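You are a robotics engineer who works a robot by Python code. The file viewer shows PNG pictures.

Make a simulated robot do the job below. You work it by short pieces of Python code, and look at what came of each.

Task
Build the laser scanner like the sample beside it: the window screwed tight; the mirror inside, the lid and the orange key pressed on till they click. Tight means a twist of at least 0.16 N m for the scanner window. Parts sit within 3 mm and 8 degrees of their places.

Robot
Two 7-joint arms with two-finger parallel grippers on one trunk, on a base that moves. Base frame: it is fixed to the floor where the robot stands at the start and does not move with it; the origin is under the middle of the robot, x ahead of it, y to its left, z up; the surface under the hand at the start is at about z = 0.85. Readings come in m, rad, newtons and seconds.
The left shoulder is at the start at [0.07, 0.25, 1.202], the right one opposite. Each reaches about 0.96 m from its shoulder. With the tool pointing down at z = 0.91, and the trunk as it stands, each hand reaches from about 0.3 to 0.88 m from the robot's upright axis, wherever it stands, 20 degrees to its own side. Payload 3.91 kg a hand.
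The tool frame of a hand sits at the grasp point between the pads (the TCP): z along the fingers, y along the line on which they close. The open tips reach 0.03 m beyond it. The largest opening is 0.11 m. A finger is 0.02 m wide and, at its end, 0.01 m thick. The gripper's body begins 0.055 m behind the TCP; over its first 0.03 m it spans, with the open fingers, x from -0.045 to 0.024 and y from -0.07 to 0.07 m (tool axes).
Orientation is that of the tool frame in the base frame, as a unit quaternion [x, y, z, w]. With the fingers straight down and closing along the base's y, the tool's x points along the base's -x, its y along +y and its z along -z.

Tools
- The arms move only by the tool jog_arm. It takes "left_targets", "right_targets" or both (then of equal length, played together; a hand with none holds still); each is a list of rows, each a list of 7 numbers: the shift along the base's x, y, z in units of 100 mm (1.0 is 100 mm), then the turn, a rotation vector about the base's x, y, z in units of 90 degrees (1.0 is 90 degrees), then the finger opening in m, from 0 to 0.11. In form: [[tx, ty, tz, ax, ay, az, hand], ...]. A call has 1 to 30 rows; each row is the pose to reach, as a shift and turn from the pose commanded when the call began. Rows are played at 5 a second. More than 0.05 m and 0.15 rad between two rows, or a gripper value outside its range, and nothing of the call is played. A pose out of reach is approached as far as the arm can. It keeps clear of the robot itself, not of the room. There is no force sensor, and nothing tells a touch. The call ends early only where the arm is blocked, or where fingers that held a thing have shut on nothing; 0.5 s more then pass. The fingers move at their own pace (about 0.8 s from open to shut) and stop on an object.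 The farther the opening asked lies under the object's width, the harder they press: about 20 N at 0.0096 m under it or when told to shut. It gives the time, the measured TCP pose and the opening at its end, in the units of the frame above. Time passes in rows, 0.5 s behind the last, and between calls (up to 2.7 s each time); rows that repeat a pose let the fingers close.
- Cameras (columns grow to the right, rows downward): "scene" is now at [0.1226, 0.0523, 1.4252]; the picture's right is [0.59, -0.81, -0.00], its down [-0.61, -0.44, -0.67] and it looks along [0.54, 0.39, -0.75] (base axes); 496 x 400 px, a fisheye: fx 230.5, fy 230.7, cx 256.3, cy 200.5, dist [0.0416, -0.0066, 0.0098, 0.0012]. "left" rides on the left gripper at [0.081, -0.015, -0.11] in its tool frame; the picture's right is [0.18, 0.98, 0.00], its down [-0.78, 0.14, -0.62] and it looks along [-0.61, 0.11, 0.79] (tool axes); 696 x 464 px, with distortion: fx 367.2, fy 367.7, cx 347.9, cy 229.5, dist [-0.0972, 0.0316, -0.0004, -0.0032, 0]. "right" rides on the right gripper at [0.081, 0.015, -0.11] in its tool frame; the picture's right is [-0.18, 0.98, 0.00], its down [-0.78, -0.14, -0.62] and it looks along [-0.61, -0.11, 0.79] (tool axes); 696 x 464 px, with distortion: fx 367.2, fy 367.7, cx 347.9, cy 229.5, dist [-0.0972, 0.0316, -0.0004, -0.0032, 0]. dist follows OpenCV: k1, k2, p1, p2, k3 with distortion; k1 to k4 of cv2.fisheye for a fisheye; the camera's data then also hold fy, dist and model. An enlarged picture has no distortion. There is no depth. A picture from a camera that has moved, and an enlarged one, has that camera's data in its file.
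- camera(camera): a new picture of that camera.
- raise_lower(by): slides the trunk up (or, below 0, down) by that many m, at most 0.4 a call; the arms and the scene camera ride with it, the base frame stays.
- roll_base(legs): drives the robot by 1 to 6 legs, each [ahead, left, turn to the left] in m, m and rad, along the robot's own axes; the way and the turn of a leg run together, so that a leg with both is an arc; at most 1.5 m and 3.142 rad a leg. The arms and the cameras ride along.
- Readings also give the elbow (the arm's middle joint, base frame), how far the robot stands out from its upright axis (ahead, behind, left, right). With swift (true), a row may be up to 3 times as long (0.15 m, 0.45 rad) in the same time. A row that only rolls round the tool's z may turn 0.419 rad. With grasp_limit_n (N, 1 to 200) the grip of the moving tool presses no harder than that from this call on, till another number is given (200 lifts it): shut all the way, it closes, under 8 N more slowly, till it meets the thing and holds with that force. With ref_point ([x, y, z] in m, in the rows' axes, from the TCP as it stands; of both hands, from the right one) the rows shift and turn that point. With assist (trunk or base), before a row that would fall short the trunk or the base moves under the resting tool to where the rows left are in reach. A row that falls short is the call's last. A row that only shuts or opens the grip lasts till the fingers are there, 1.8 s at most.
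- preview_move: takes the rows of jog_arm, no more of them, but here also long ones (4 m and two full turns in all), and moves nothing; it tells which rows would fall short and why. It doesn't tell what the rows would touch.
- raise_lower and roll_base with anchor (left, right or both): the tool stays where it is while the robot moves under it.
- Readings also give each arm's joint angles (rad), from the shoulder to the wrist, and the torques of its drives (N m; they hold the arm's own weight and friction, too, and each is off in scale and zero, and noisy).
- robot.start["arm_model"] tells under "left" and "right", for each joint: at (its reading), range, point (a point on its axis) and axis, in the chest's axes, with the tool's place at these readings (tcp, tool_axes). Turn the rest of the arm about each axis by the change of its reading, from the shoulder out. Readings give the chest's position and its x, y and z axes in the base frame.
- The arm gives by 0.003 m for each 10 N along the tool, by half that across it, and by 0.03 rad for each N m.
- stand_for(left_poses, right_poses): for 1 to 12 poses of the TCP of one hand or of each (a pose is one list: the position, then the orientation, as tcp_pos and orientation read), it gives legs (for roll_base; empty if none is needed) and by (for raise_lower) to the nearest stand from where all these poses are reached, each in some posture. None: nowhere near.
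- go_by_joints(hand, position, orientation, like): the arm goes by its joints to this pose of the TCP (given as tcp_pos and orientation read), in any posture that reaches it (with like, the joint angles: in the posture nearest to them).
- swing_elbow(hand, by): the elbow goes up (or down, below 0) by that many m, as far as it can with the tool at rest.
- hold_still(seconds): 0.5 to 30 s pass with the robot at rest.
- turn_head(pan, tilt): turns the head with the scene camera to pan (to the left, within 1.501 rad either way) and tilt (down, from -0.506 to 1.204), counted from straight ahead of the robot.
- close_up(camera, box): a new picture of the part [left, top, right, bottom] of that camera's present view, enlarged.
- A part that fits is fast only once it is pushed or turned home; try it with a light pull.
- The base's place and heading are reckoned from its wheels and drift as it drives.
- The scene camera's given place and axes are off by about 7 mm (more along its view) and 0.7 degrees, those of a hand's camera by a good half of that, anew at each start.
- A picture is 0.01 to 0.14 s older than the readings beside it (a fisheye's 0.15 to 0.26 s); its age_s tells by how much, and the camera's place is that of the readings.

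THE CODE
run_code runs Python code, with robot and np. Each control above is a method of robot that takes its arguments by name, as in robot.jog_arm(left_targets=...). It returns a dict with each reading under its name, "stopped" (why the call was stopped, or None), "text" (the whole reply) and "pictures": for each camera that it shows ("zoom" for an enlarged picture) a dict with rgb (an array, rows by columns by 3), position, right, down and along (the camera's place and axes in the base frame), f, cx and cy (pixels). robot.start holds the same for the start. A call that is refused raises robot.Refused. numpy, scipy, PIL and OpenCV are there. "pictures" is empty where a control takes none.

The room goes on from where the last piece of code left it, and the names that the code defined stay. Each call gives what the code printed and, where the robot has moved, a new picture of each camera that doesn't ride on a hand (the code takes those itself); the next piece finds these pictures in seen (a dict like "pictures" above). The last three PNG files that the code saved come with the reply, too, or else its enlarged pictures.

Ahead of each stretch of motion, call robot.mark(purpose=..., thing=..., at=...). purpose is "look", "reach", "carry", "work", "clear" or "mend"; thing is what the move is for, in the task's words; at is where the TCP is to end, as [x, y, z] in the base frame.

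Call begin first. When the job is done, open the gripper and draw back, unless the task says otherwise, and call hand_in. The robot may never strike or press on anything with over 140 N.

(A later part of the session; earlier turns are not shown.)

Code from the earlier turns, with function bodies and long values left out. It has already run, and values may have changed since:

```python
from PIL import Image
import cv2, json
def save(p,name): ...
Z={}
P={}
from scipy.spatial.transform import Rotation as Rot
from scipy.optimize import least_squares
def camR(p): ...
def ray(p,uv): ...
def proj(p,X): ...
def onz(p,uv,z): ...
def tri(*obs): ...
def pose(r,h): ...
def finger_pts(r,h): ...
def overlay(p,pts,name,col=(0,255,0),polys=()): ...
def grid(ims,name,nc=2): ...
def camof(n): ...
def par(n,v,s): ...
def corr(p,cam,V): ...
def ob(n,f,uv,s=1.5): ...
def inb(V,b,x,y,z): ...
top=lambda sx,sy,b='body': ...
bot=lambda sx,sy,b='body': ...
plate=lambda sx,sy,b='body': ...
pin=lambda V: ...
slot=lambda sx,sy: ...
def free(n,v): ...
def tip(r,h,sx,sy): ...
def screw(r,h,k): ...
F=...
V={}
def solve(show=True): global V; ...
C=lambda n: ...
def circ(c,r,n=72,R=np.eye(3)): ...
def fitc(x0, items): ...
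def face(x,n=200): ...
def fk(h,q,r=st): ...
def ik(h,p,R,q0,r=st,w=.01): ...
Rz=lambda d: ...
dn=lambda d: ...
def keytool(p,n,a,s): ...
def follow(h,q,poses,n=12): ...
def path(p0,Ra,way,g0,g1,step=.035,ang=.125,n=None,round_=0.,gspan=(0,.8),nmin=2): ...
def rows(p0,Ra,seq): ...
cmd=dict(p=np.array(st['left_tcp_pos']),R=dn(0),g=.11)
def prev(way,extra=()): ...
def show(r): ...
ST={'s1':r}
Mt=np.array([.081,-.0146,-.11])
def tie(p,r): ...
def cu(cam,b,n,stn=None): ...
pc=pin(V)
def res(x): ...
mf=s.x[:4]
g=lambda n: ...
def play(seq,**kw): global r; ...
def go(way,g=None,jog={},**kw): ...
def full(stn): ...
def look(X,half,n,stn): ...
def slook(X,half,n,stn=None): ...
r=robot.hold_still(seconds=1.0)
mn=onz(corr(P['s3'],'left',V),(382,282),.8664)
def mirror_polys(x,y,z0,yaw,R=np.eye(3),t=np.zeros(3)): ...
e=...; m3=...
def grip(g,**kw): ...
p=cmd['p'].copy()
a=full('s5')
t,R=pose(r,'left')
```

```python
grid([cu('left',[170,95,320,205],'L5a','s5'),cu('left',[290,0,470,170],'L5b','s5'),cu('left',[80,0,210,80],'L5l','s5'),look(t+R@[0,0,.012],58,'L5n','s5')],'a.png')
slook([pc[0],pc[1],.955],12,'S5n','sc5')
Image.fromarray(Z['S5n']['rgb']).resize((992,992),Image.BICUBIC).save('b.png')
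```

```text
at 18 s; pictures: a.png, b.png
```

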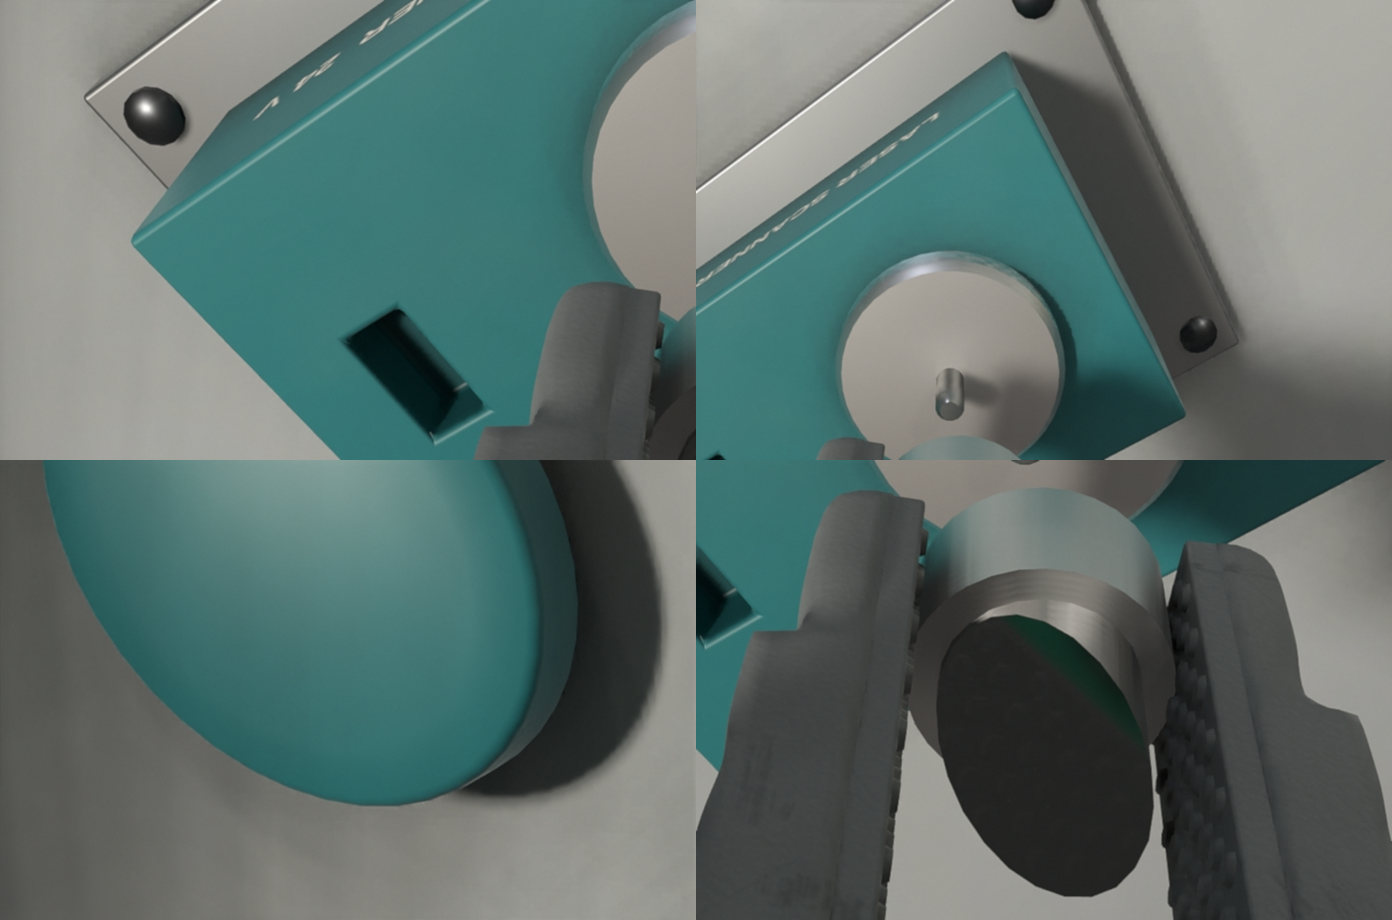

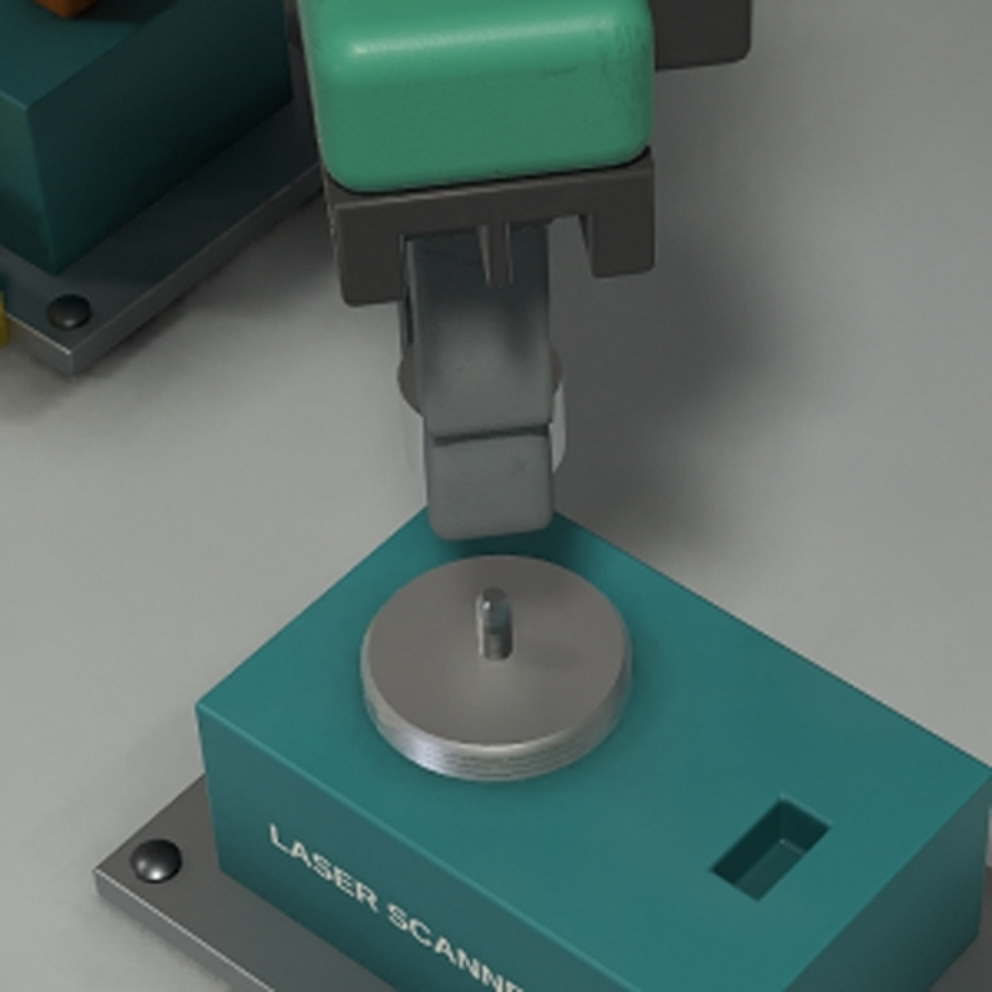

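```python
for s_ in('s0','s1','s2','s5'): par(s_,[0]*6,[.0007]*3+[.0015]*3)
for f,uv in[(top(-1,-1),(131,242)),(plate(-1,-1),(84,97)),(F['boltNR'],(154,115)),(slot(-1,-1),(342,340)),(slot(-1,1),(398,303)),(slot(1,1),(492,412)),(slot(1,-1),(434,444)),(bot(-1,-1),(231,109))]: ob('L5a',f,uv,2)
for f,uv in[(top(-1,1),(321,90)),(top(1,1),(490,416)),(plate(1,1),(542,343)),(bot(-1,1),(310,49)),(pin,(253.5,409))]: ob('L5b',f,uv,1.5)
ob('L5m',pin,(331,104),1)
for f,uv in[(top(-1,1),(197,706)),(pin,(492.5,595)),(plate(-1,1),(95,870)),(F['boltNL'],(156,860)),(slot(-1,1),(709,869)),(slot(-1,-1),(757,900)),(slot(1,-1),(832,824)),(slot(1,1),(784,793))]: ob('S5n',f,(np.array(uv)-.5)/2,1)
solve();pc=pin(V);print('pin',pc)
hb=[(230,95),(262,58),(305,34),(350,27),(400,38),(440,68),(462,108)]
ht=[(222,185),(250,143),(295,116),(345,108),(400,119),(445,150),(472,195),(472,255),(455,283),(243,296),(215,255)]
fa=[(325,155),(275,166),(246,205),(241,260),(256,330),(295,395),(340,428),(385,437),(425,423),(452,380),(457,330),(445,270),(415,212),(372,171)]
def dist_poly(p,poly,pts):
    q=proj(p,poly);a=q;b=np.roll(q,-1,0);o=[]
    for uv in np.array(pts,float):
        d=b-a;s=np.clip(((uv-a)*d).sum(1)/(d*d).sum(1),0,1);e=np.linalg.norm(a+d*s[:,None]-uv,axis=1).min()
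        o.append(e*(1 if cv2.pointPolygonTest(q.astype(np.float32),tuple(uv),False)>0 else -1))
    return np.array(o)
c5=C('L5n');cs=C('S5n')
def mp(x): return mirror_polys(0,0,0,x[3],Rot.from_rotvec([x[4],x[5],0]).as_matrix(),x[:3])
def res(x):
    q=mp(x);return np.r_[dist_poly(c5,q[0],hb),dist_poly(c5,q[1],ht),dist_poly(c5,q[2],fa),3*(proj(cs,q[1])[:,0].min()-198.5),3*(proj(cs,q[0])[:,0].max()-283),x[4:]/.03]
s=least_squares(res,[pc[0],pc[1],.966,3.08,0,0],x_scale=[.001]*3+[.03]*3);print(s.x,np.degrees(s.x[3]),s.fun.std(),s.fun[-4:]);mh=s.x
print('offset mm',(mh[:3]-pc)*1e3,'in tool',R.T@(mh[:3]-t-V['s5'][:3]))
b,e=fitc([.022,.01],[(C('Lboss'),[(128,175),(150,108),(200,72),(260,62),(340,77),(420,125),(480,190),(515,280),(500,350),(460,390),(395,401),(300,382),(220,333),(155,255)],lambda x:(pc[0],pc[1],V['ztop'][0]+x[1],x[0]))]);print('boss',b)
grid([overlay(c5,None,None,polys=mp(mh)),overlay(cs,[pc],None,polys=mp(mh))],'a.png')
```

```text
rms 0.5317523376899621
  big body [322. 169.] [ 2.1628 -0.0993]
scene [-0.0006  0.0021 -0.001   0.0091 -0.0021  0.0086] +- [0.0011 0.0009 0.0008 0.0017 0.0017 0.0008]
left [-0.0006 -0.0034  0.0008 -0.0009 -0.0022  0.0083] +- [0.0002 0.0004 0.0007 0.0016 0.0012 0.0011]
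right [ 0.0008  0.003   0.0013 -0.0002 -0.0005  0.0018] +- [0.0002 0.0004 0.0007 0.0022 0.0016 0.0014]
tip [0.0098 0.0007 0.03  ] +- [0.0001 0.0002 0.0004]
screw [ 0.0233  0.0252  0.046  -0.0636] +- [0.0004 0.0001 0.0002 0.0006]
body [ 0.4676  0.3155 -0.0601] +- [0.0005 0.0003 0.0015]
samp [ 0.5836  0.5788 -0.058 ] +- [0.0008 0.0006 0.0044]
bdim [0.0395 0.0621] +- [0.0001 0.0001]
ztop [0.9064] +- [0.0008]
zplate [0.8564] +- [0.0008]
pdim [0.0545 0.0817] +- [0.0001 0.0002]
pin [0.     0.0225 0.0227] +- [0.0002 0.0001 0.0002]
slot [-0.     -0.0415  0.011   0.0057] +- [0.0001 0.0001 0.0001 0.0001]
bNL [0.4259 0.3912 0.8581] +- [0.0006 0.0004 0.001 ]
bNR [0.4173 0.2452 0.8575] +- [0.0005 0.0004 0.0009]
bFR [0.5091 0.2398 0.857 ] +- [0.0005 0.0004 0.001 ]
wtop [ 0.7073 -0.0116  0.9039] +- [0.0028 0.0009 0.0028]
mface [0.6338 0.1265 0.8759] +- [0.0015 0.0006 0.0024]
k1 [0.3581 0.6349 0.8612] +- [0.0007 0.001  0.0016]
k2 [0.3675 0.618  0.8609] +- [0.0007 0.0009 0.0015]
s1 [ 0.0006  0.0002  0.0002  0.0002 -0.0003  0.0005] +- [0.0005 0.0005 0.0005 0.0012 0.0013 0.0012]
s0 [-0.0005 -0.0003 -0.0001  0.0008  0.0001 -0.001 ] +- [0.0005 0.0006 0.0005 0.0012 0.0012 0.0012]
r0 [-0.0007 -0.0001  0.0003 -0.0001 -0.0001  0.0006] +- [0.0007 0.0007 0.0007 0.0016 0.0017 0.0019]
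s2 [ 0.0001 -0.0004 -0.0004 -0.0007 -0.0002  0.    ] +- [0.0005 0.0006 0.0006 0.0014 0.0014 0.0014]
s3 [ 0.  0. -0.  0.  0.  0.] +- [0.0005 0.0005 0.0005 0.002  0.002  0.002 ]
s4 [-0. -0. -0.  0. -0.  0.] +- [0.0005 0.0005 0.0005 0.002  0.002  0.002 ]
s5 [-0.0002 -0.0001 -0.     -0.0006  0.0002 -0.0001] +- [0.0004 0.0005 0.0005 0.0013 0.0013 0.0012]
sc5 [-0.0004 -0.0004  0.0003  0.0014  0.0008 -0.0017] +- [0.0013 0.0012 0.0012 0.0018 0.0019 0.002 ]
pin [0.469  0.3379 0.9291]
[ 0.4708  0.3388  0.9655  3.2437 -0.0083 -0.011 ] 185.84937332659229 1.9856761535539054 [ 2.5834  0.4257 -0.2756 -0.3678]
offset mm [ 1.8638  0.9094 36.4559] in tool [-0.0021  0.0001  0.0323]
boss [0.0236 0.0082]
at 18 s; pictures: a.png
```

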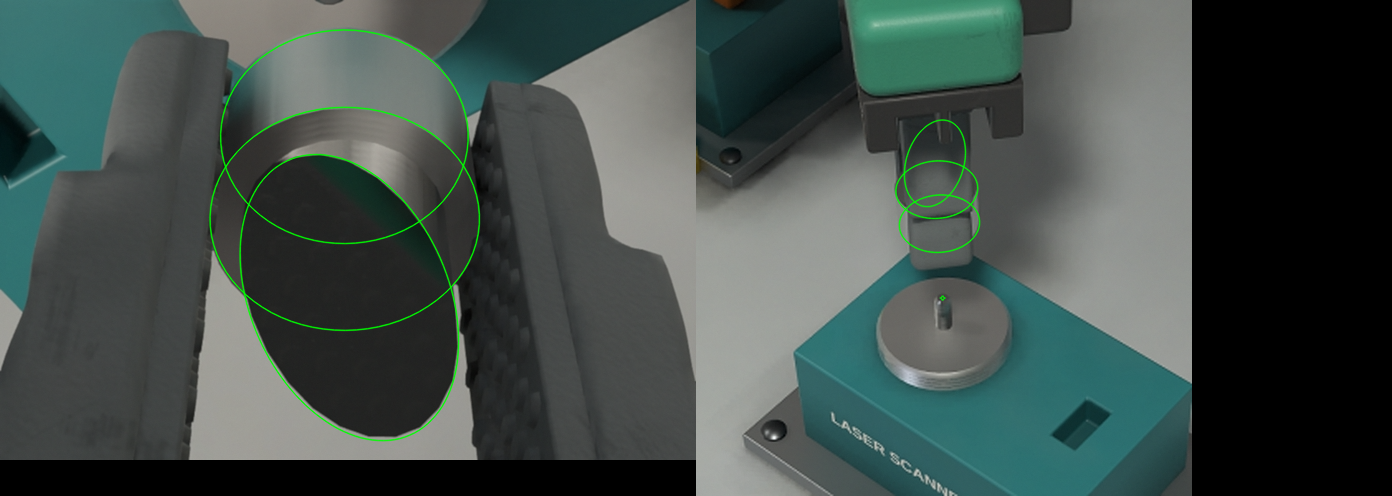

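```python
def facepoly(x,y,zc,yaw,r_=.0105):
    a=np.linspace(0,2*np.pi,120,endpoint=False);return np.stack([x+r_*np.cos(a),y+r_*np.sin(a),zc-r_*np.cos(a-yaw)],1)
def res(x):
    return np.r_[dist_poly(c5,circ(x[:3],.014),hb),dist_poly(c5,circ(x[:3]+[0,0,x[4]],.014),ht),dist_poly(c5,facepoly(x[0],x[1],x[2]+x[5],x[3],x[6]),fa)]
s=least_squares(res,[*mh[:4],.0166,.0288,.0105],x_scale=[.001]*3+[.03]+[.001]*3);print(s.x,np.degrees(s.x[3]),s.fun.std());mm_=s.x
sc=inb(V,'samp',0,V['pin'][1],0);zb=V['ztop'][0]+b[1]
def res(x):
    f=facepoly(sc[0]+x[2],sc[1]+x[3],x[1],x[0],mm_[6])
    return np.r_[dist_poly(C('Lsamplehead'),f,[(299,262),(310,234),(330,221),(348,218),(372,228),(388,250)]),2*dist_poly(C('Ssamplehead'),f,[(234,238),(232,252),(237,265),(246,269),(257,264),(266,252),(270,236)]),x[2:]/.0005]
s=least_squares(res,[3.08,zb+.029,0,0],x_scale=[.03,.001,.001,.001]);print(s.x,np.degrees(s.x[0]),s.fun.std(),'base z',s.x[1]-mm_[5],zb)
f=facepoly(sc[0]+s.x[2],sc[1]+s.x[3],s.x[1],s.x[0],mm_[6])
grid([overlay(C('Lsamplehead'),None,None,polys=[f]),cv2.resize(overlay(C('Ssamplehead'),None,None,polys=[f])[190:310,190:310],(480,480),interpolation=cv2.INTER_CUBIC)],'a.png')
```

```text
[0.4711 0.3387 0.9644 3.2255 0.0173 0.0288 0.0107] 184.80886505110396 1.520140735419593
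[3.085  0.9439 0.0002 0.0004] 176.75967174649094 2.2410151160792484 base z 0.9151203193493841 0.9145537287671658
at 18 s; pictures: a.png
```

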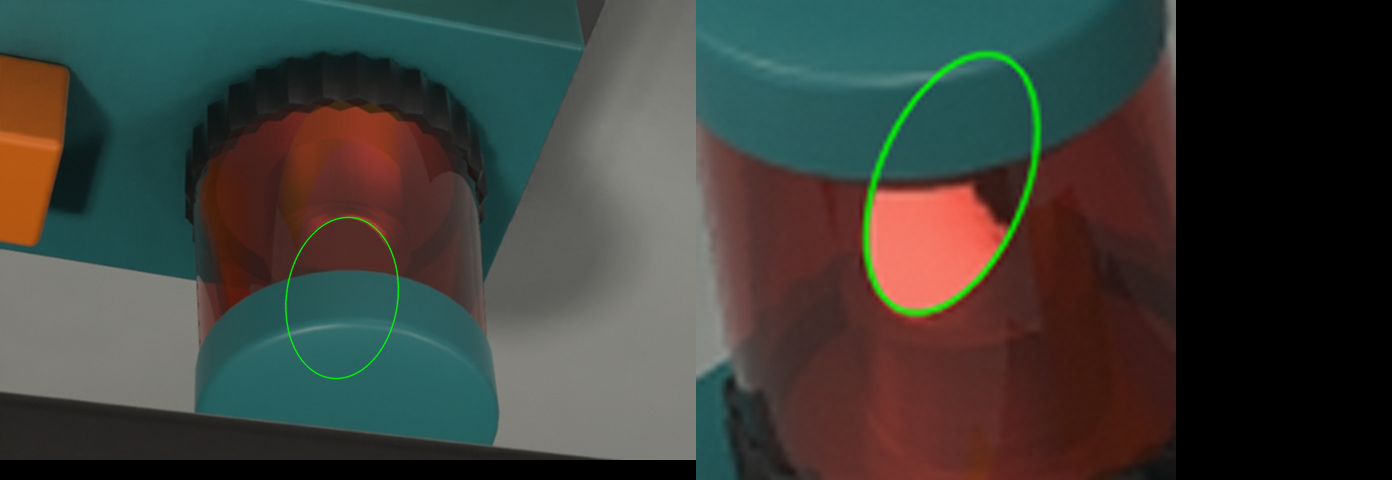

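```python
hub=np.array([.4709,.3388,.9652]);t5=t+V['s5'][:3];hub_t=R.T@(hub-t5);yaw_t=np.radians(185.3)
R5=R.copy()
after=t5+Rz(-8.6)@(hub-t5)
tgt=cmd['p']+np.array([pc[0],pc[1],.9315])-after
go([(tgt,dn(-54))],step=.015)
a=full('s6');t,R=pose(r,'left');look([pc[0],pc[1],.925],75,'L6m','s6');cu('left',[120,130,290,290],'L6a','s6');slook([pc[0],pc[1],.955],12,'S6n','sc6')
Image.fromarray(Z['S6n']['rgb']).resize((992,992),Image.BICUBIC).save('b.png')
def boss_polys(): return [circ([pc[0],pc[1],zb],.0236)]
def body_polys(): return [np.array([f(a_,b_)(V) for a_,b_ in[(-1,-1),(-1,1),(1,1),(1,-1)]]) for f in(top,slot)]
h6=t+R@hub_t;print('hub',h6,h6-pc)
grid([a,overlay(C('L6m'),None,None,polys=boss_polys()+mirror_polys(*h6,3.083)),overlay(C('L6a'),None,None,polys=body_polys()),overlay(C('S6n'),None,None,polys=boss_polys()+mirror_polys(*h6,3.083))],'a.png')
```

```text
t 19.3 stopped None | p [0.4661, 0.338, 0.9628] q [0.452, 0.892, -0.002, -0.002] gap 0.0267
  joints [1.405, 1.223, -1.513, 2.142, 1.47, -1.517, -0.019] tau [13.16, 2.4, 9.45, 0.61, 0.11, -0.15, -0.04] chest [0.0049, 0.0015, 1.2006]
  err mm [-1.2  0.7 -0.5] rot [-0.0017  0.0054  0.0044]
  cam in tool [ 0.0818 -0.0128 -0.1105] [-0.0034 -0.0007  0.0017]
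hub [0.4673 0.3363 0.9301] [-0.0016 -0.0017  0.001 ]
at 19 s; pictures: scene, b.png, a.png
```

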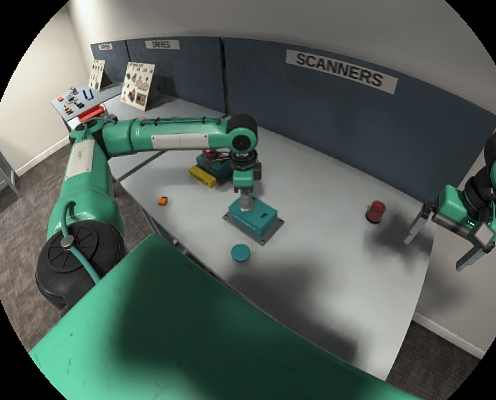

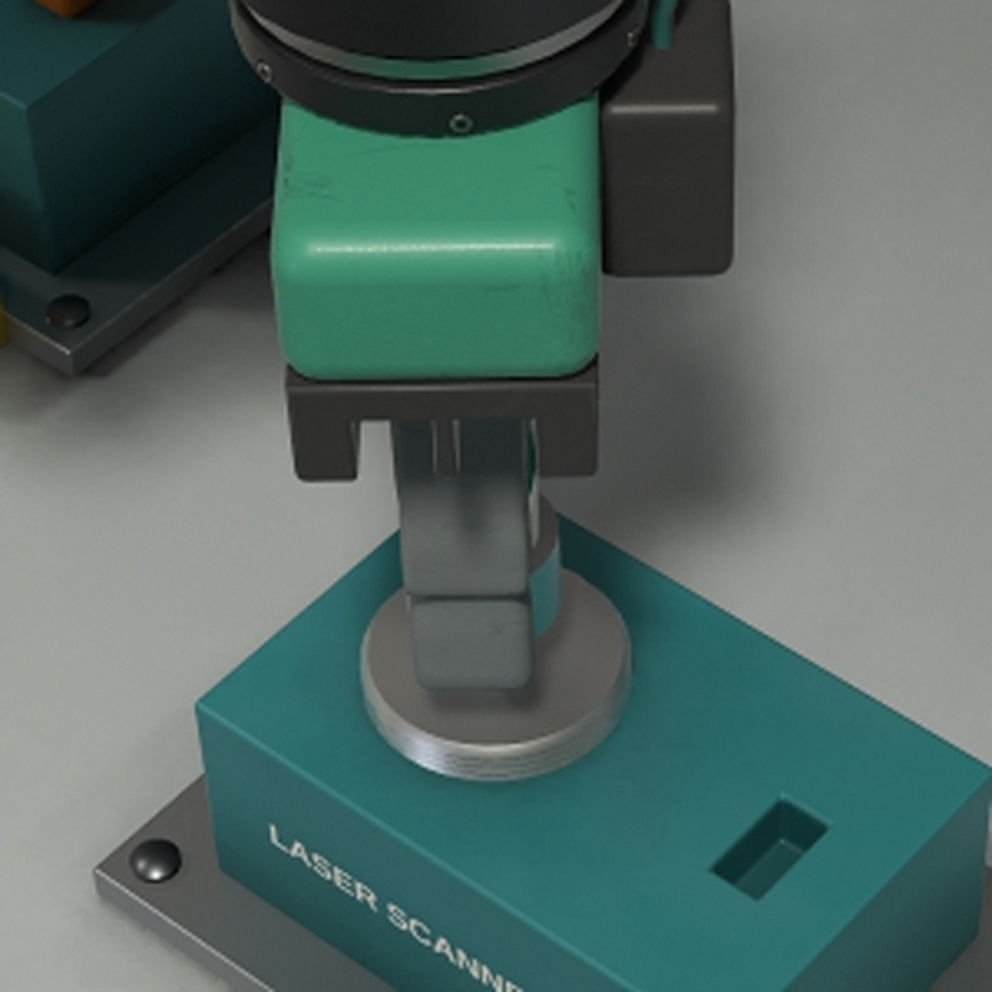

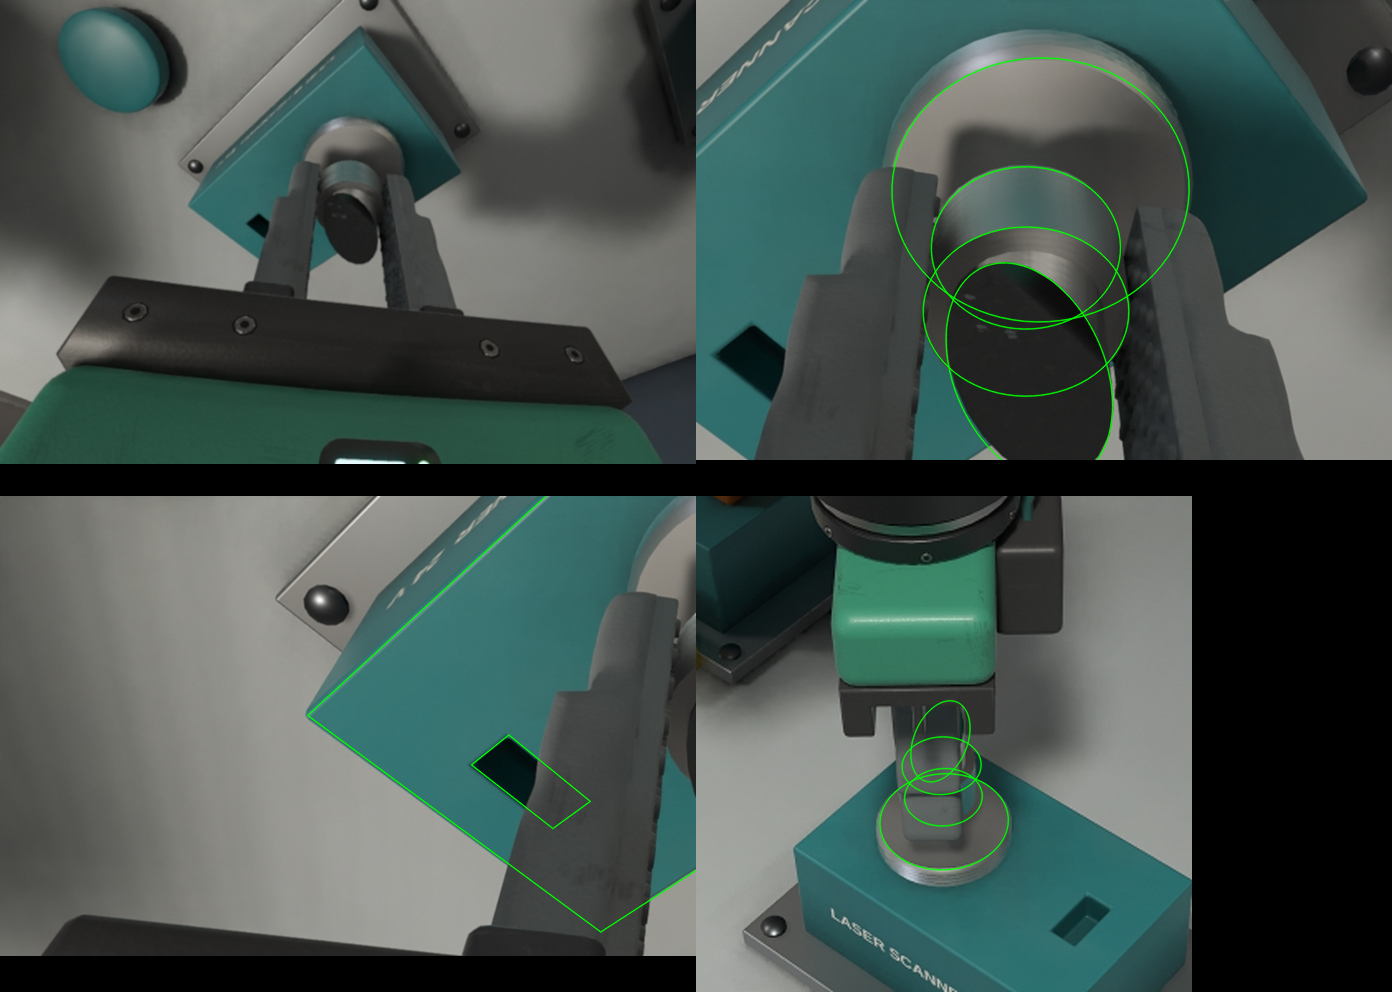

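```python
par('s6',[0]*6,[.0007]*3+[.0015]*3)
for f,uv in[(top(-1,-1),(305,219)),(plate(-1,-1),(275,103)),(F['boltNR'],(326,109)),(slot(-1,-1),(469,269)),(slot(-1,1),(507,238))]: ob('L6a',f,uv,1.5)
ob('L6m',top(1,1),(672,198),1.5)
for f,uv in[(top(-1,1),(196,706)),(plate(-1,1),(94,870)),(F['boltNL'],(155,860)),(slot(-1,1),(708,869)),(slot(-1,-1),(756,900)),(slot(1,-1),(831,824)),(slot(1,1),(783,793))]: ob('S6n',f,(np.array(uv)-.5)/2,1)
solve(False);pc=pin(V);print(pc,V['s6'],V['s5'])
def tool(stn):
    t,R=pose(ST[stn],'left');e=V[stn];E=Rot.from_rotvec(e[3:]).as_matrix();return t+R@Mt+e[:3]-E@R@Mt,E@R
t6,R6=tool('s6');h6=t6+R6@hub_t;print(h6-pc)
def big(p,box,k=6):
    q=dict(p);x0,y0,x1,y1=box;q['rgb']=cv2.resize(p['rgb'][y0:y1,x0:x1],None,fx=k,fy=k,interpolation=cv2.INTER_CUBIC);q['f']=p['f']*k;q['cx']=(p['cx']-x0+.5)*k-.5;q['cy']=(p['cy']-y0+.5)*k-.5;return q
look([pc[0],pc[1],.94],58,'L6n','s6')
grid([overlay(big(C('S6n'),(170,240,330,400),4),None,None,polys=boss_polys()+mirror_polys(*h6,3.083)[:2]),overlay(big(C('S5n'),(170,160,330,320),4),[pc],None,polys=boss_polys()+mirror_polys(*hub,3.083)[:2])],'a.png')
```

```text
rms 0.5197480273125253
  big body [322. 169.] [ 2.0835 -0.1478]
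[0.4689 0.3379 0.9291] [ 0.0002  0.0002  0.0001  0.0004 -0.0004 -0.0002] [-0.0003 -0.0002 -0.0001 -0.0008  0.0003 -0.    ]
[-0.0013 -0.0014  0.0011]
at 19 s; pictures: a.png
```

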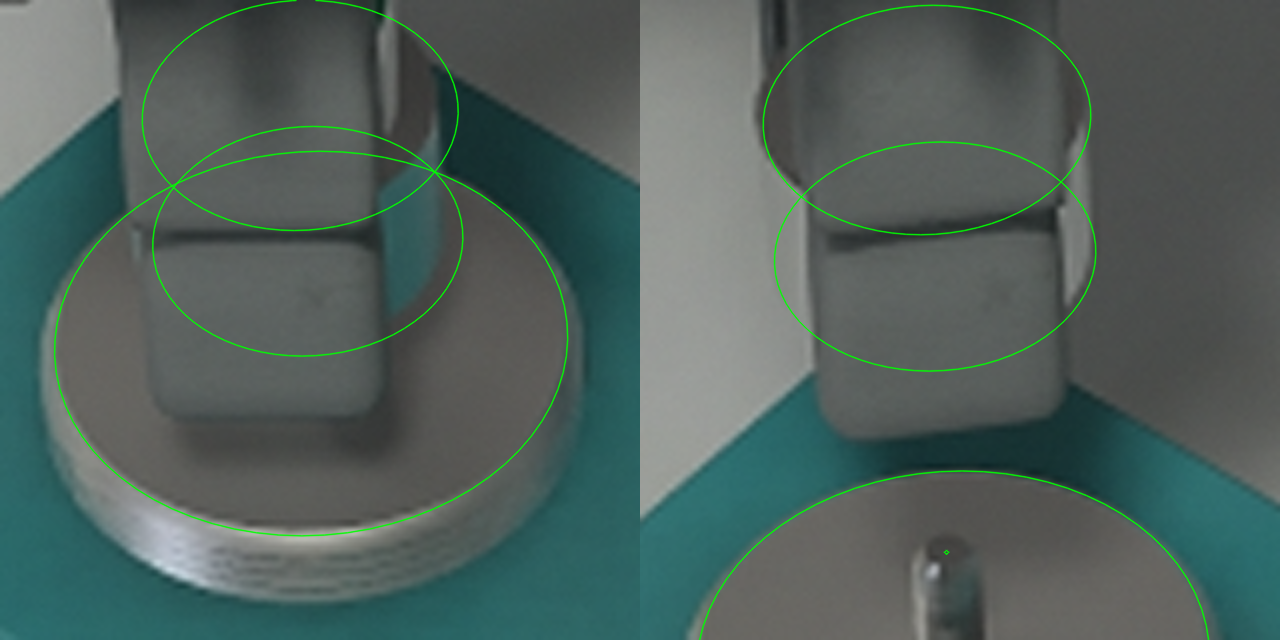

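```python
play([(cmd['p']+[.0016,.0009,0],cmd['R'],0)])
a=full('s7');t,R=pose(r,'left');look([pc[0],pc[1],.925],75,'L7m','s7');slook([pc[0],pc[1],.955],12,'S7n','sc6')
h7=t+R@hub_t;print('hub',h7,h7-pc)
grid([overlay(C('L7m'),None,None,polys=body_polys()+boss_polys()+mirror_polys(*h7,3.083)),overlay(big(C('S7n'),(170,240,330,400),4),None,None,polys=boss_polys()+mirror_polys(*h7,3.083)[:2])],'a.png')
```

```text
t 20.1 stopped None | p [0.4681, 0.3387, 0.9635] q [0.452, 0.892, -0.001, -0.001] gap 0.0267
  joints [1.405, 1.22, -1.511, 2.136, 1.471, -1.518, -0.023] tau [13.29, 3.27, 9.56, 1.16, 0.13, -0.01, -0.1] chest [0.0049, 0.0014, 1.2006]
  err mm [-0.8  0.5  0.2] rot [-0.0009  0.0027  0.0044]
  cam in tool [ 0.0823 -0.0135 -0.1099] [-0.0004 -0.0002  0.0005]
hub [0.4694 0.337  0.9308] [ 0.0006 -0.0009  0.0017]
at 20 s; pictures: scene, a.png
```

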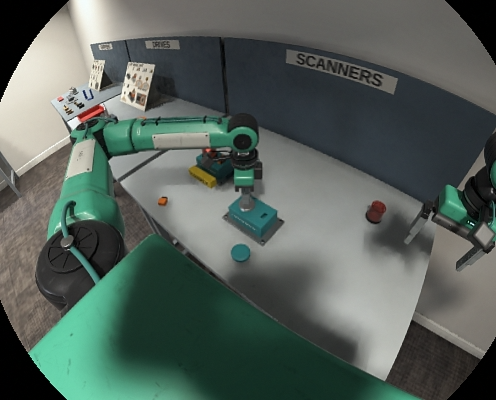

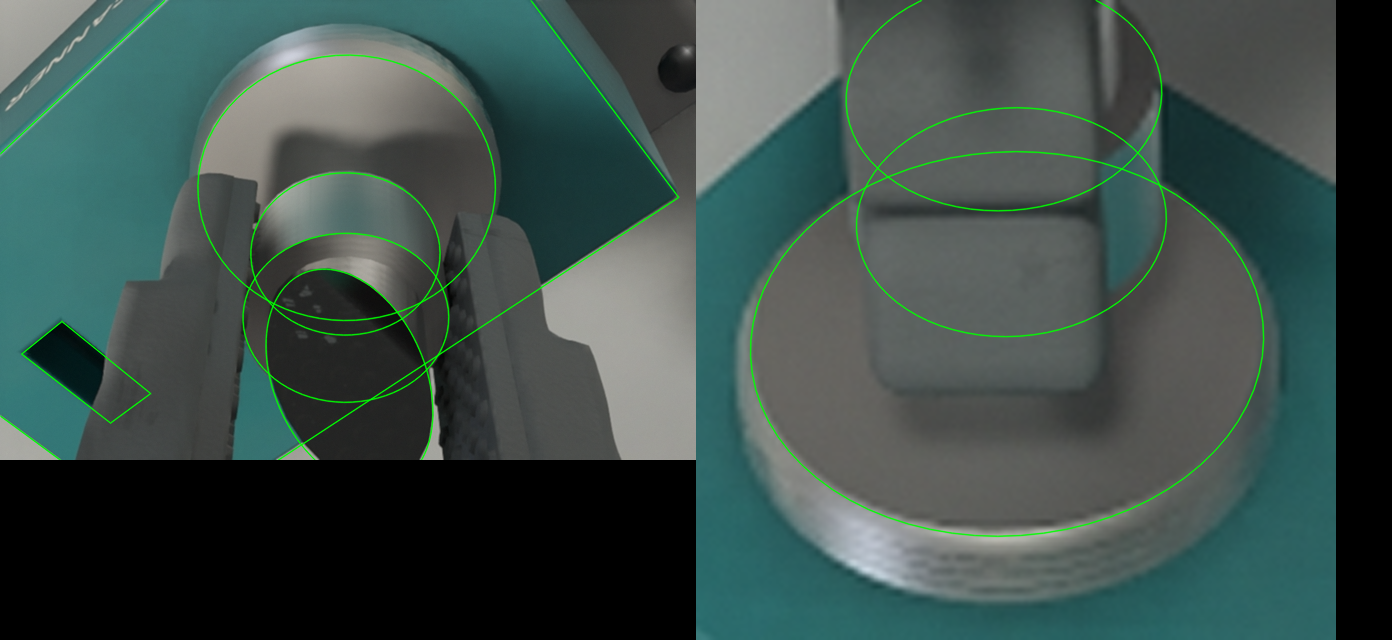

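```python
def jac(q):
    p0,Ra,_=fk('left',q);J=np.zeros((6,7))
    for i in range(7):
        d=np.array(q,float);d[i]+=1e-5;p1,Rb,_=fk('left',d);J[:3,i]=(p1-p0)/1e-5;J[3:,i]=Rot.from_matrix(Rb@np.linalg.inv(Ra)).as_rotvec()/1e-5
    return J
def force(r,r0):
    d=np.array(r['left_joint torques'])-np.array(r0['left_joint torques']);J=jac(r['left_joint angles']);wt=1/np.array([.6,.6,.4,.4,.12,.12,.1])
    return np.linalg.lstsq(J[:3].T*wt[:,None],d*wt,rcond=None)[0].round(1)
robot.mark(purpose='work',thing='mirror',at=(cmd['p']+[0,0,-.0165]).tolist())
p=cmd['p']+[-.0002,.0003,0]
play([(p-[0,0,d],cmd['R'],0) for d in(.002,.004,.006,.009,.012,.015,.017)])
print('force',force(r,ST['s7']))
a=full('s8');t,R=pose(r,'left');look([pc[0],pc[1],.925],75,'L8m','s8');slook([pc[0],pc[1],.955],12,'S8n','sc6')
h8=t+R@hub_t;print('hub',h8,h8-pc,zb)
grid([overlay(C('L8m'),None,None,polys=body_polys()+boss_polys()+mirror_polys(*h8,3.083)),overlay(big(C('S8n'),(170,240,330,400),4),None,None,polys=boss_polys()+mirror_polys(*h8,3.083)[:2])],'a.png')
```

```text
t 21.8 stopped None | p [0.4678, 0.3384, 0.9483] q [0.452, 0.892, -0.001, -0.002] gap 0.0267
  joints [1.375, 1.215, -1.524, 2.128, 1.44, -1.492, -0.021] tau [12.14, 2.07, 8.85, 1.39, 0.17, 0.4, -0.06] chest [0.0044, 0.0016, 1.2007]
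  err mm [-0.9 -0.1  2. ] rot [0.     0.0045 0.0044]
force [ 1.1 -2.  -3.3]
  cam in tool [ 0.081  -0.0129 -0.1095] [-0.0028 -0.0006  0.0006]
hub [0.4691 0.3367 0.9156] [ 0.0002 -0.0012 -0.0135] 0.9145537287671658
at 22 s; pictures: scene, a.png
```

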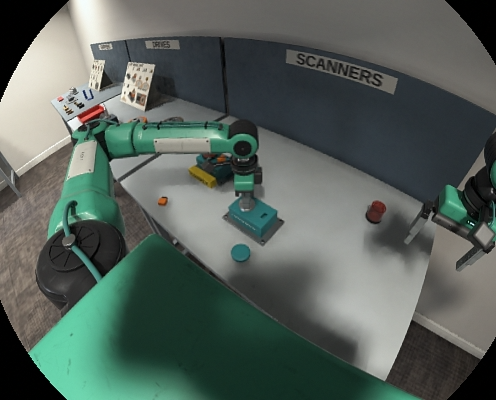

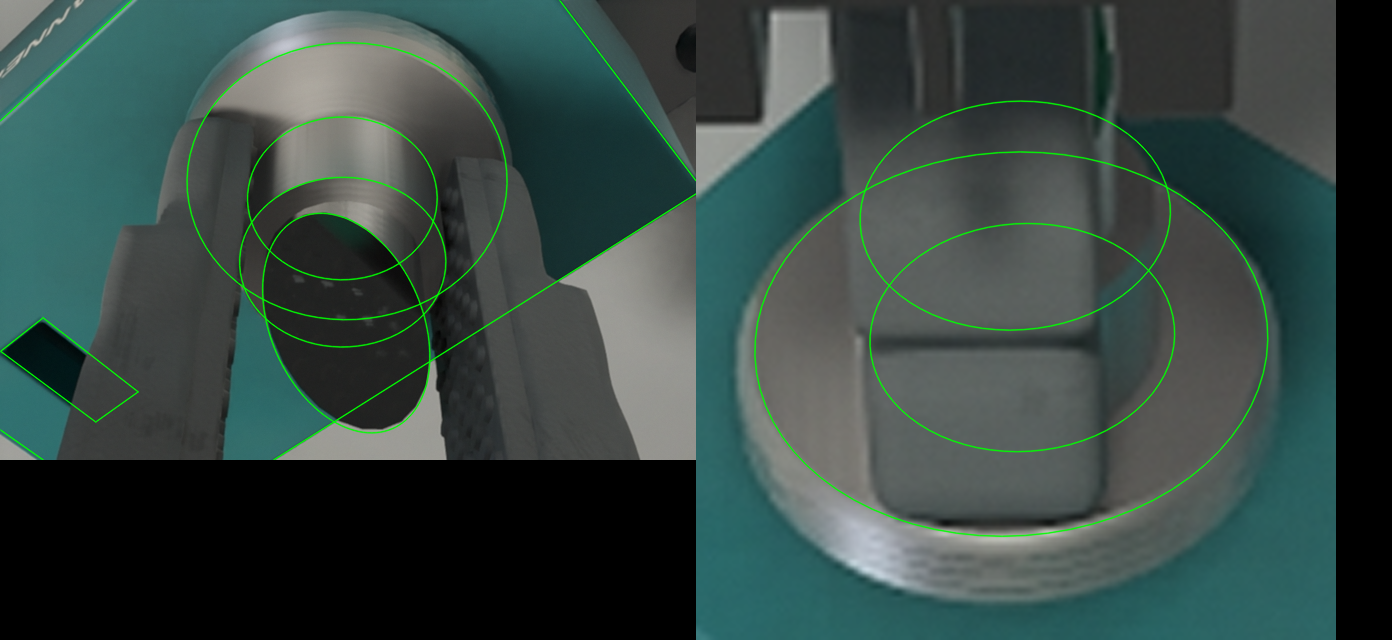

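```python
p=cmd['p'].copy()
play([(p-[0,0,d],cmd['R'],0) for d in(.002,.004,.006,.0075)])
print('force',force(r,ST['s7']))
a=full('s9');t,R=pose(r,'left');look([pc[0],pc[1],.925],75,'L9m','s9');slook([pc[0],pc[1],.955],12,'S9n','sc6')
h9=t+R@hub_t;print('hub',h9,h9-pc,zb)
grid([overlay(C('L9m'),None,None,polys=body_polys()+boss_polys()+mirror_polys(*h9,3.083)),big(C('S9n'),(170,240,330,400),4)['rgb'],Z['L9m']['rgb'],Z['L8m']['rgb']],'a.png')
```

```text
t 22.9 stopped None | p [0.4684, 0.34, 0.9458] q [0.453, 0.892, -0.001, 0.0] gap 0.0268
  joints [1.368, 1.215, -1.524, 2.124, 1.435, -1.485, -0.026] tau [7.42, 1.72, 4.69, 0.45, -0.1, 0.77, 0.01] chest [0.0014, 0.0006, 1.1995]
  err mm [-0.3  1.5  7. ] rot [-0.0018  0.0009  0.0027]
force [  3.3  -2.6 -16.9]
  cam in tool [ 0.0802 -0.0157 -0.1105] [-0.0021  0.0021 -0.0017]
hub [0.4698 0.3383 0.9131] [ 0.0009  0.0004 -0.016 ] 0.9145537287671658
at 23 s; pictures: scene, a.png
```

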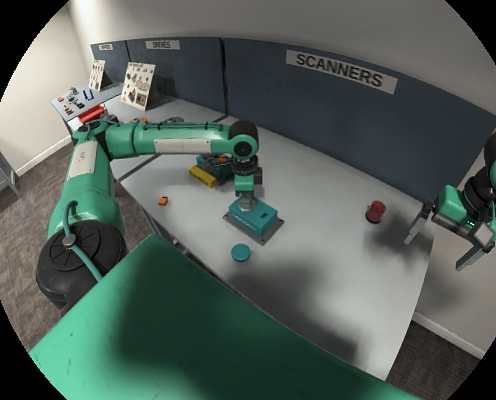

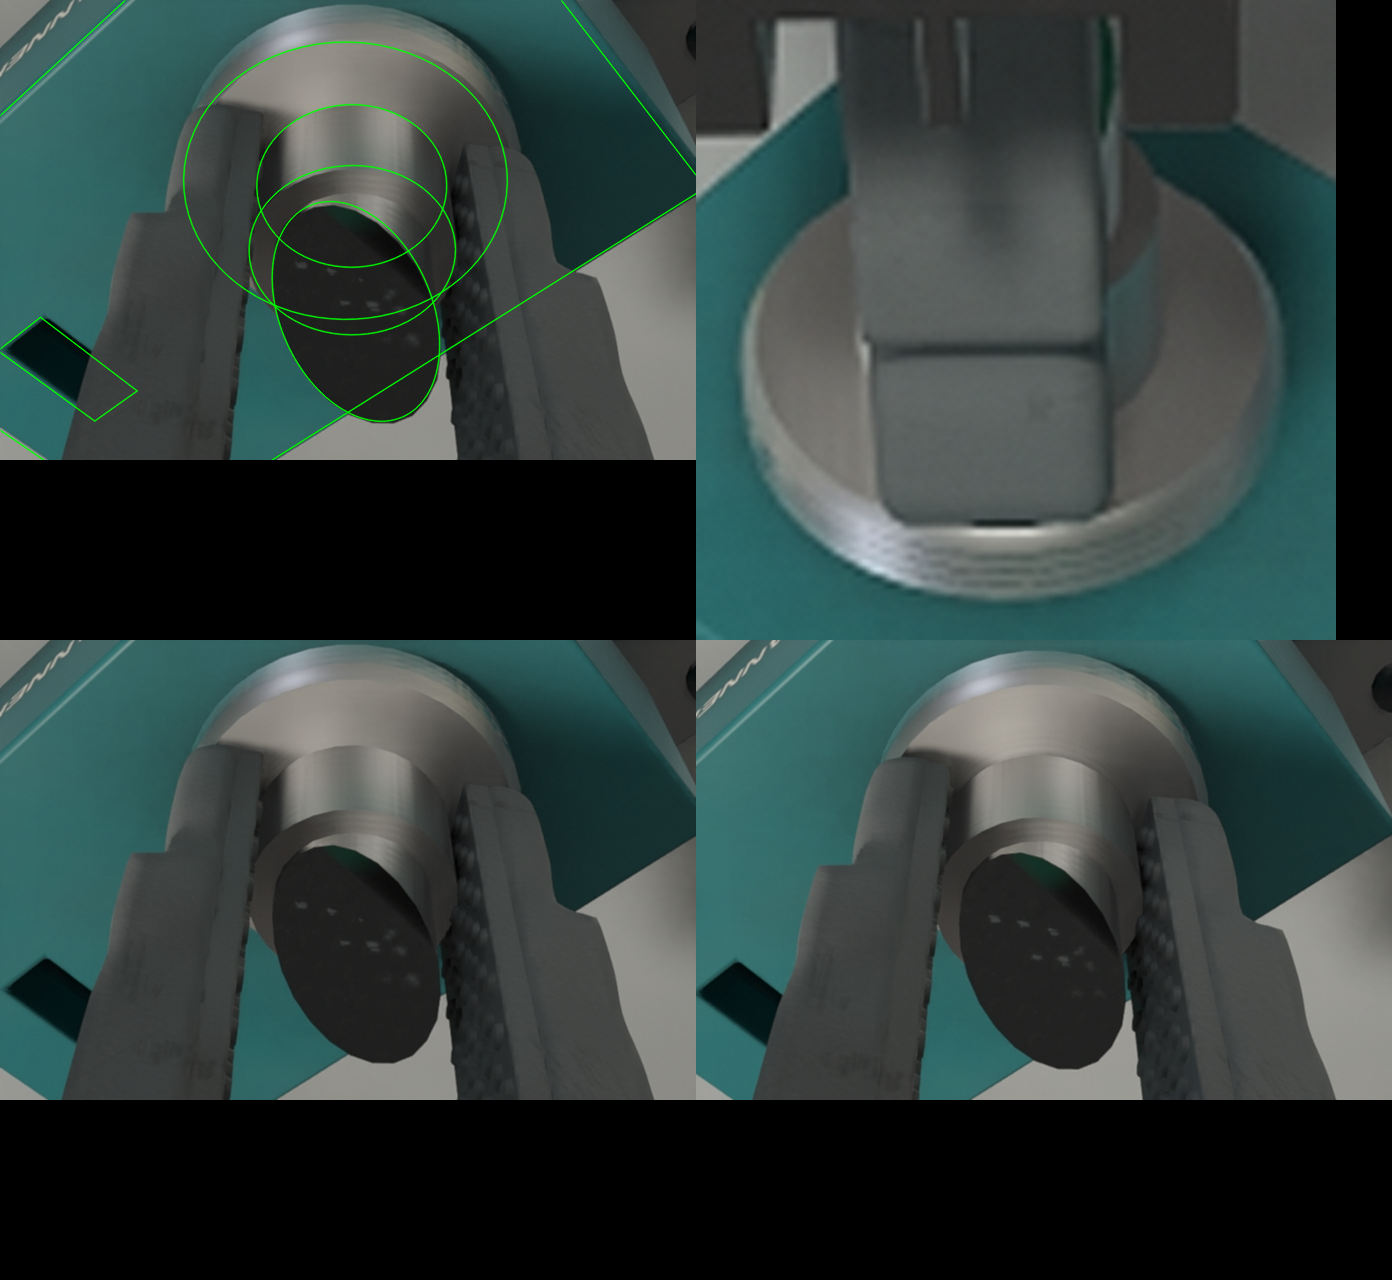

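```python
p=cmd['p'].copy()
robot.mark(purpose='work',thing='mirror',at=[p[0],p[1],.9495])
play([(np.array([p[0],p[1],z]),cmd['R'],0) for z in(.943,.947,.9495)])
print('force',force(r,ST['s7']))
a=full('s10');t,R=pose(r,'left');look([pc[0],pc[1],.925],75,'L10m','s10');slook([pc[0],pc[1],.955],12,'S10n','sc6')
h9=t+R@hub_t;print('hub',h9,h9-pc,zb)
grid([overlay(C('L10m'),None,None,polys=body_polys()+boss_polys()+mirror_polys(*h9,3.083)),big(C('S10n'),(170,240,330,400),4)['rgb']],'a.png')
```

```text
t 24.0 stopped None | p [0.4685, 0.3382, 0.9492] q [0.453, 0.892, -0.001, -0.001] gap 0.0267
  joints [1.374, 1.216, -1.517, 2.128, 1.443, -1.494, -0.024] tau [14.34, 3.29, 10.05, 1.11, 0.21, 0.05, -0.14] chest [0.0044, 0.0017, 1.2007]
  err mm [-0.2 -0.3 -0.3] rot [-0.0009  0.0027  0.0027]
force [-0.  -0.3  1.8]
  cam in tool [ 0.0825 -0.0134 -0.1104] [-0.0004  0.     -0.0001]
hub [0.4698 0.3365 0.9165] [ 0.001  -0.0014 -0.0126] 0.9145537287671658
at 24 s; pictures: scene, a.png
```

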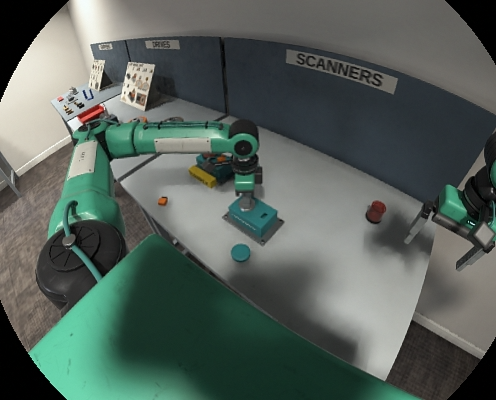

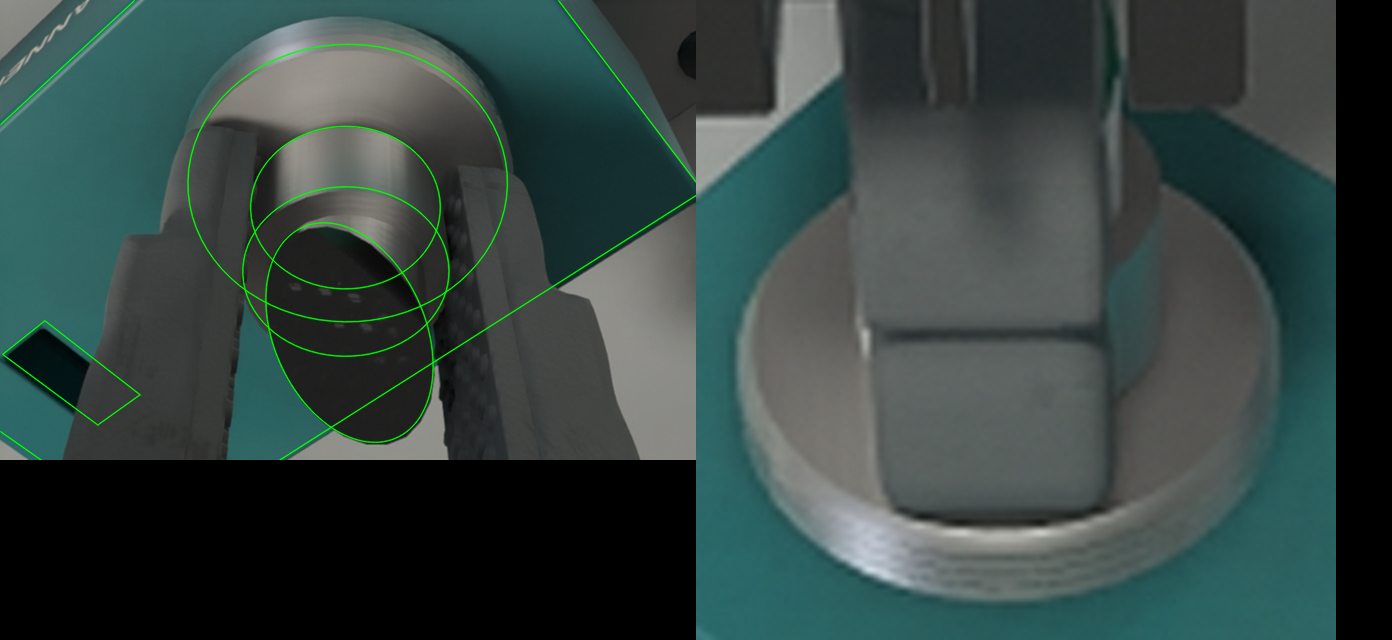

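```python
ims=[]
ref=g('S8n')
for n in('S8n','S9n','S10n'):
    sh,_=cv2.phaseCorrelate(ref[370:496,30:460].copy(),g(n)[370:496,30:460].copy());print(n,sh)
    im=cv2.warpAffine(Z[n]['rgb'],np.float32([[1,0,-sh[0]],[0,1,-sh[1]]]),(496,496),flags=cv2.INTER_CUBIC)
    im=cv2.resize(im[250:385,240:305],None,fx=7,fy=7,interpolation=cv2.INTER_CUBIC);im=np.clip(im.astype(float)*1.8-40,0,255).astype(np.uint8)
    for y in range(0,im.shape[0],100): im[y,::6]=255
    ims.append(im)
grid(ims,'a.png',3)
```

```text
S8n (0.0, 0.0)
S9n (0.4269867453955385, -1.2383441075190404)
S10n (0.11544499281077947, -0.46605305468641234)
at 24 s; pictures: a.png
```

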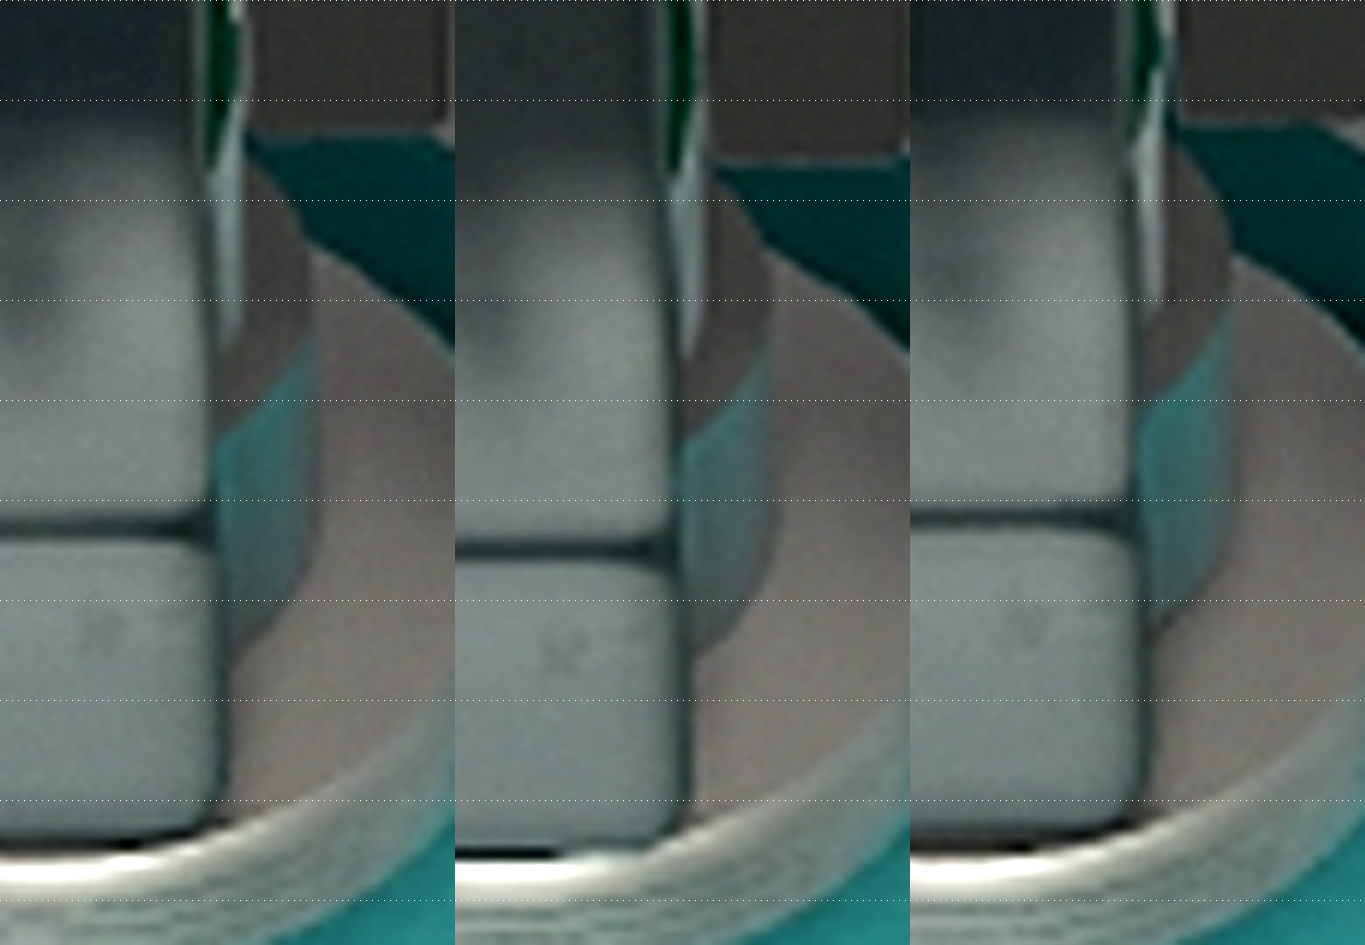

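```python
pg=np.array([.4692,.3378,.9635])
robot.mark(purpose='mend',thing='mirror',at=pg.tolist())
p=cmd['p']-[0,0,.002]
seq=[(p,cmd['R'],.024),(p,cmd['R'],.038)]
for u in(.12,.35,.62,.87,1): seq.append((p+(pg-p)*u,dn(-54+50.6*u),.038))
play(seq)
a=full('s11');t,R=pose(r,'left');look([pc[0],pc[1],.93],75,'L11m','s11');slook([pc[0],pc[1],.955],12,'S11n','sc6')
mpz=mirror_polys(pc[0],pc[1],zb,3.083)
grid([overlay(C('L11m'),None,None,polys=body_polys()+boss_polys()+mpz),overlay(big(C('S11n'),(170,240,330,400),4),None,None,polys=boss_polys()+mpz),Z['L11m']['rgb'],big(C('S11n'),(170,240,330,400),4)['rgb']],'a.png')
```

```text
Traceback (most recent call last):
  File "code34", line 7, in <module>
    play(seq)
    ~~~~^^^^^
  File "code17", line 4, in play
    r=robot.jog_arm(left_targets=rows(cmd['p'],cmd['R'],seq),**kw)
Refused: row 4 steps farther than a row can; nothing moved
at 24 s; pictures: scene
```

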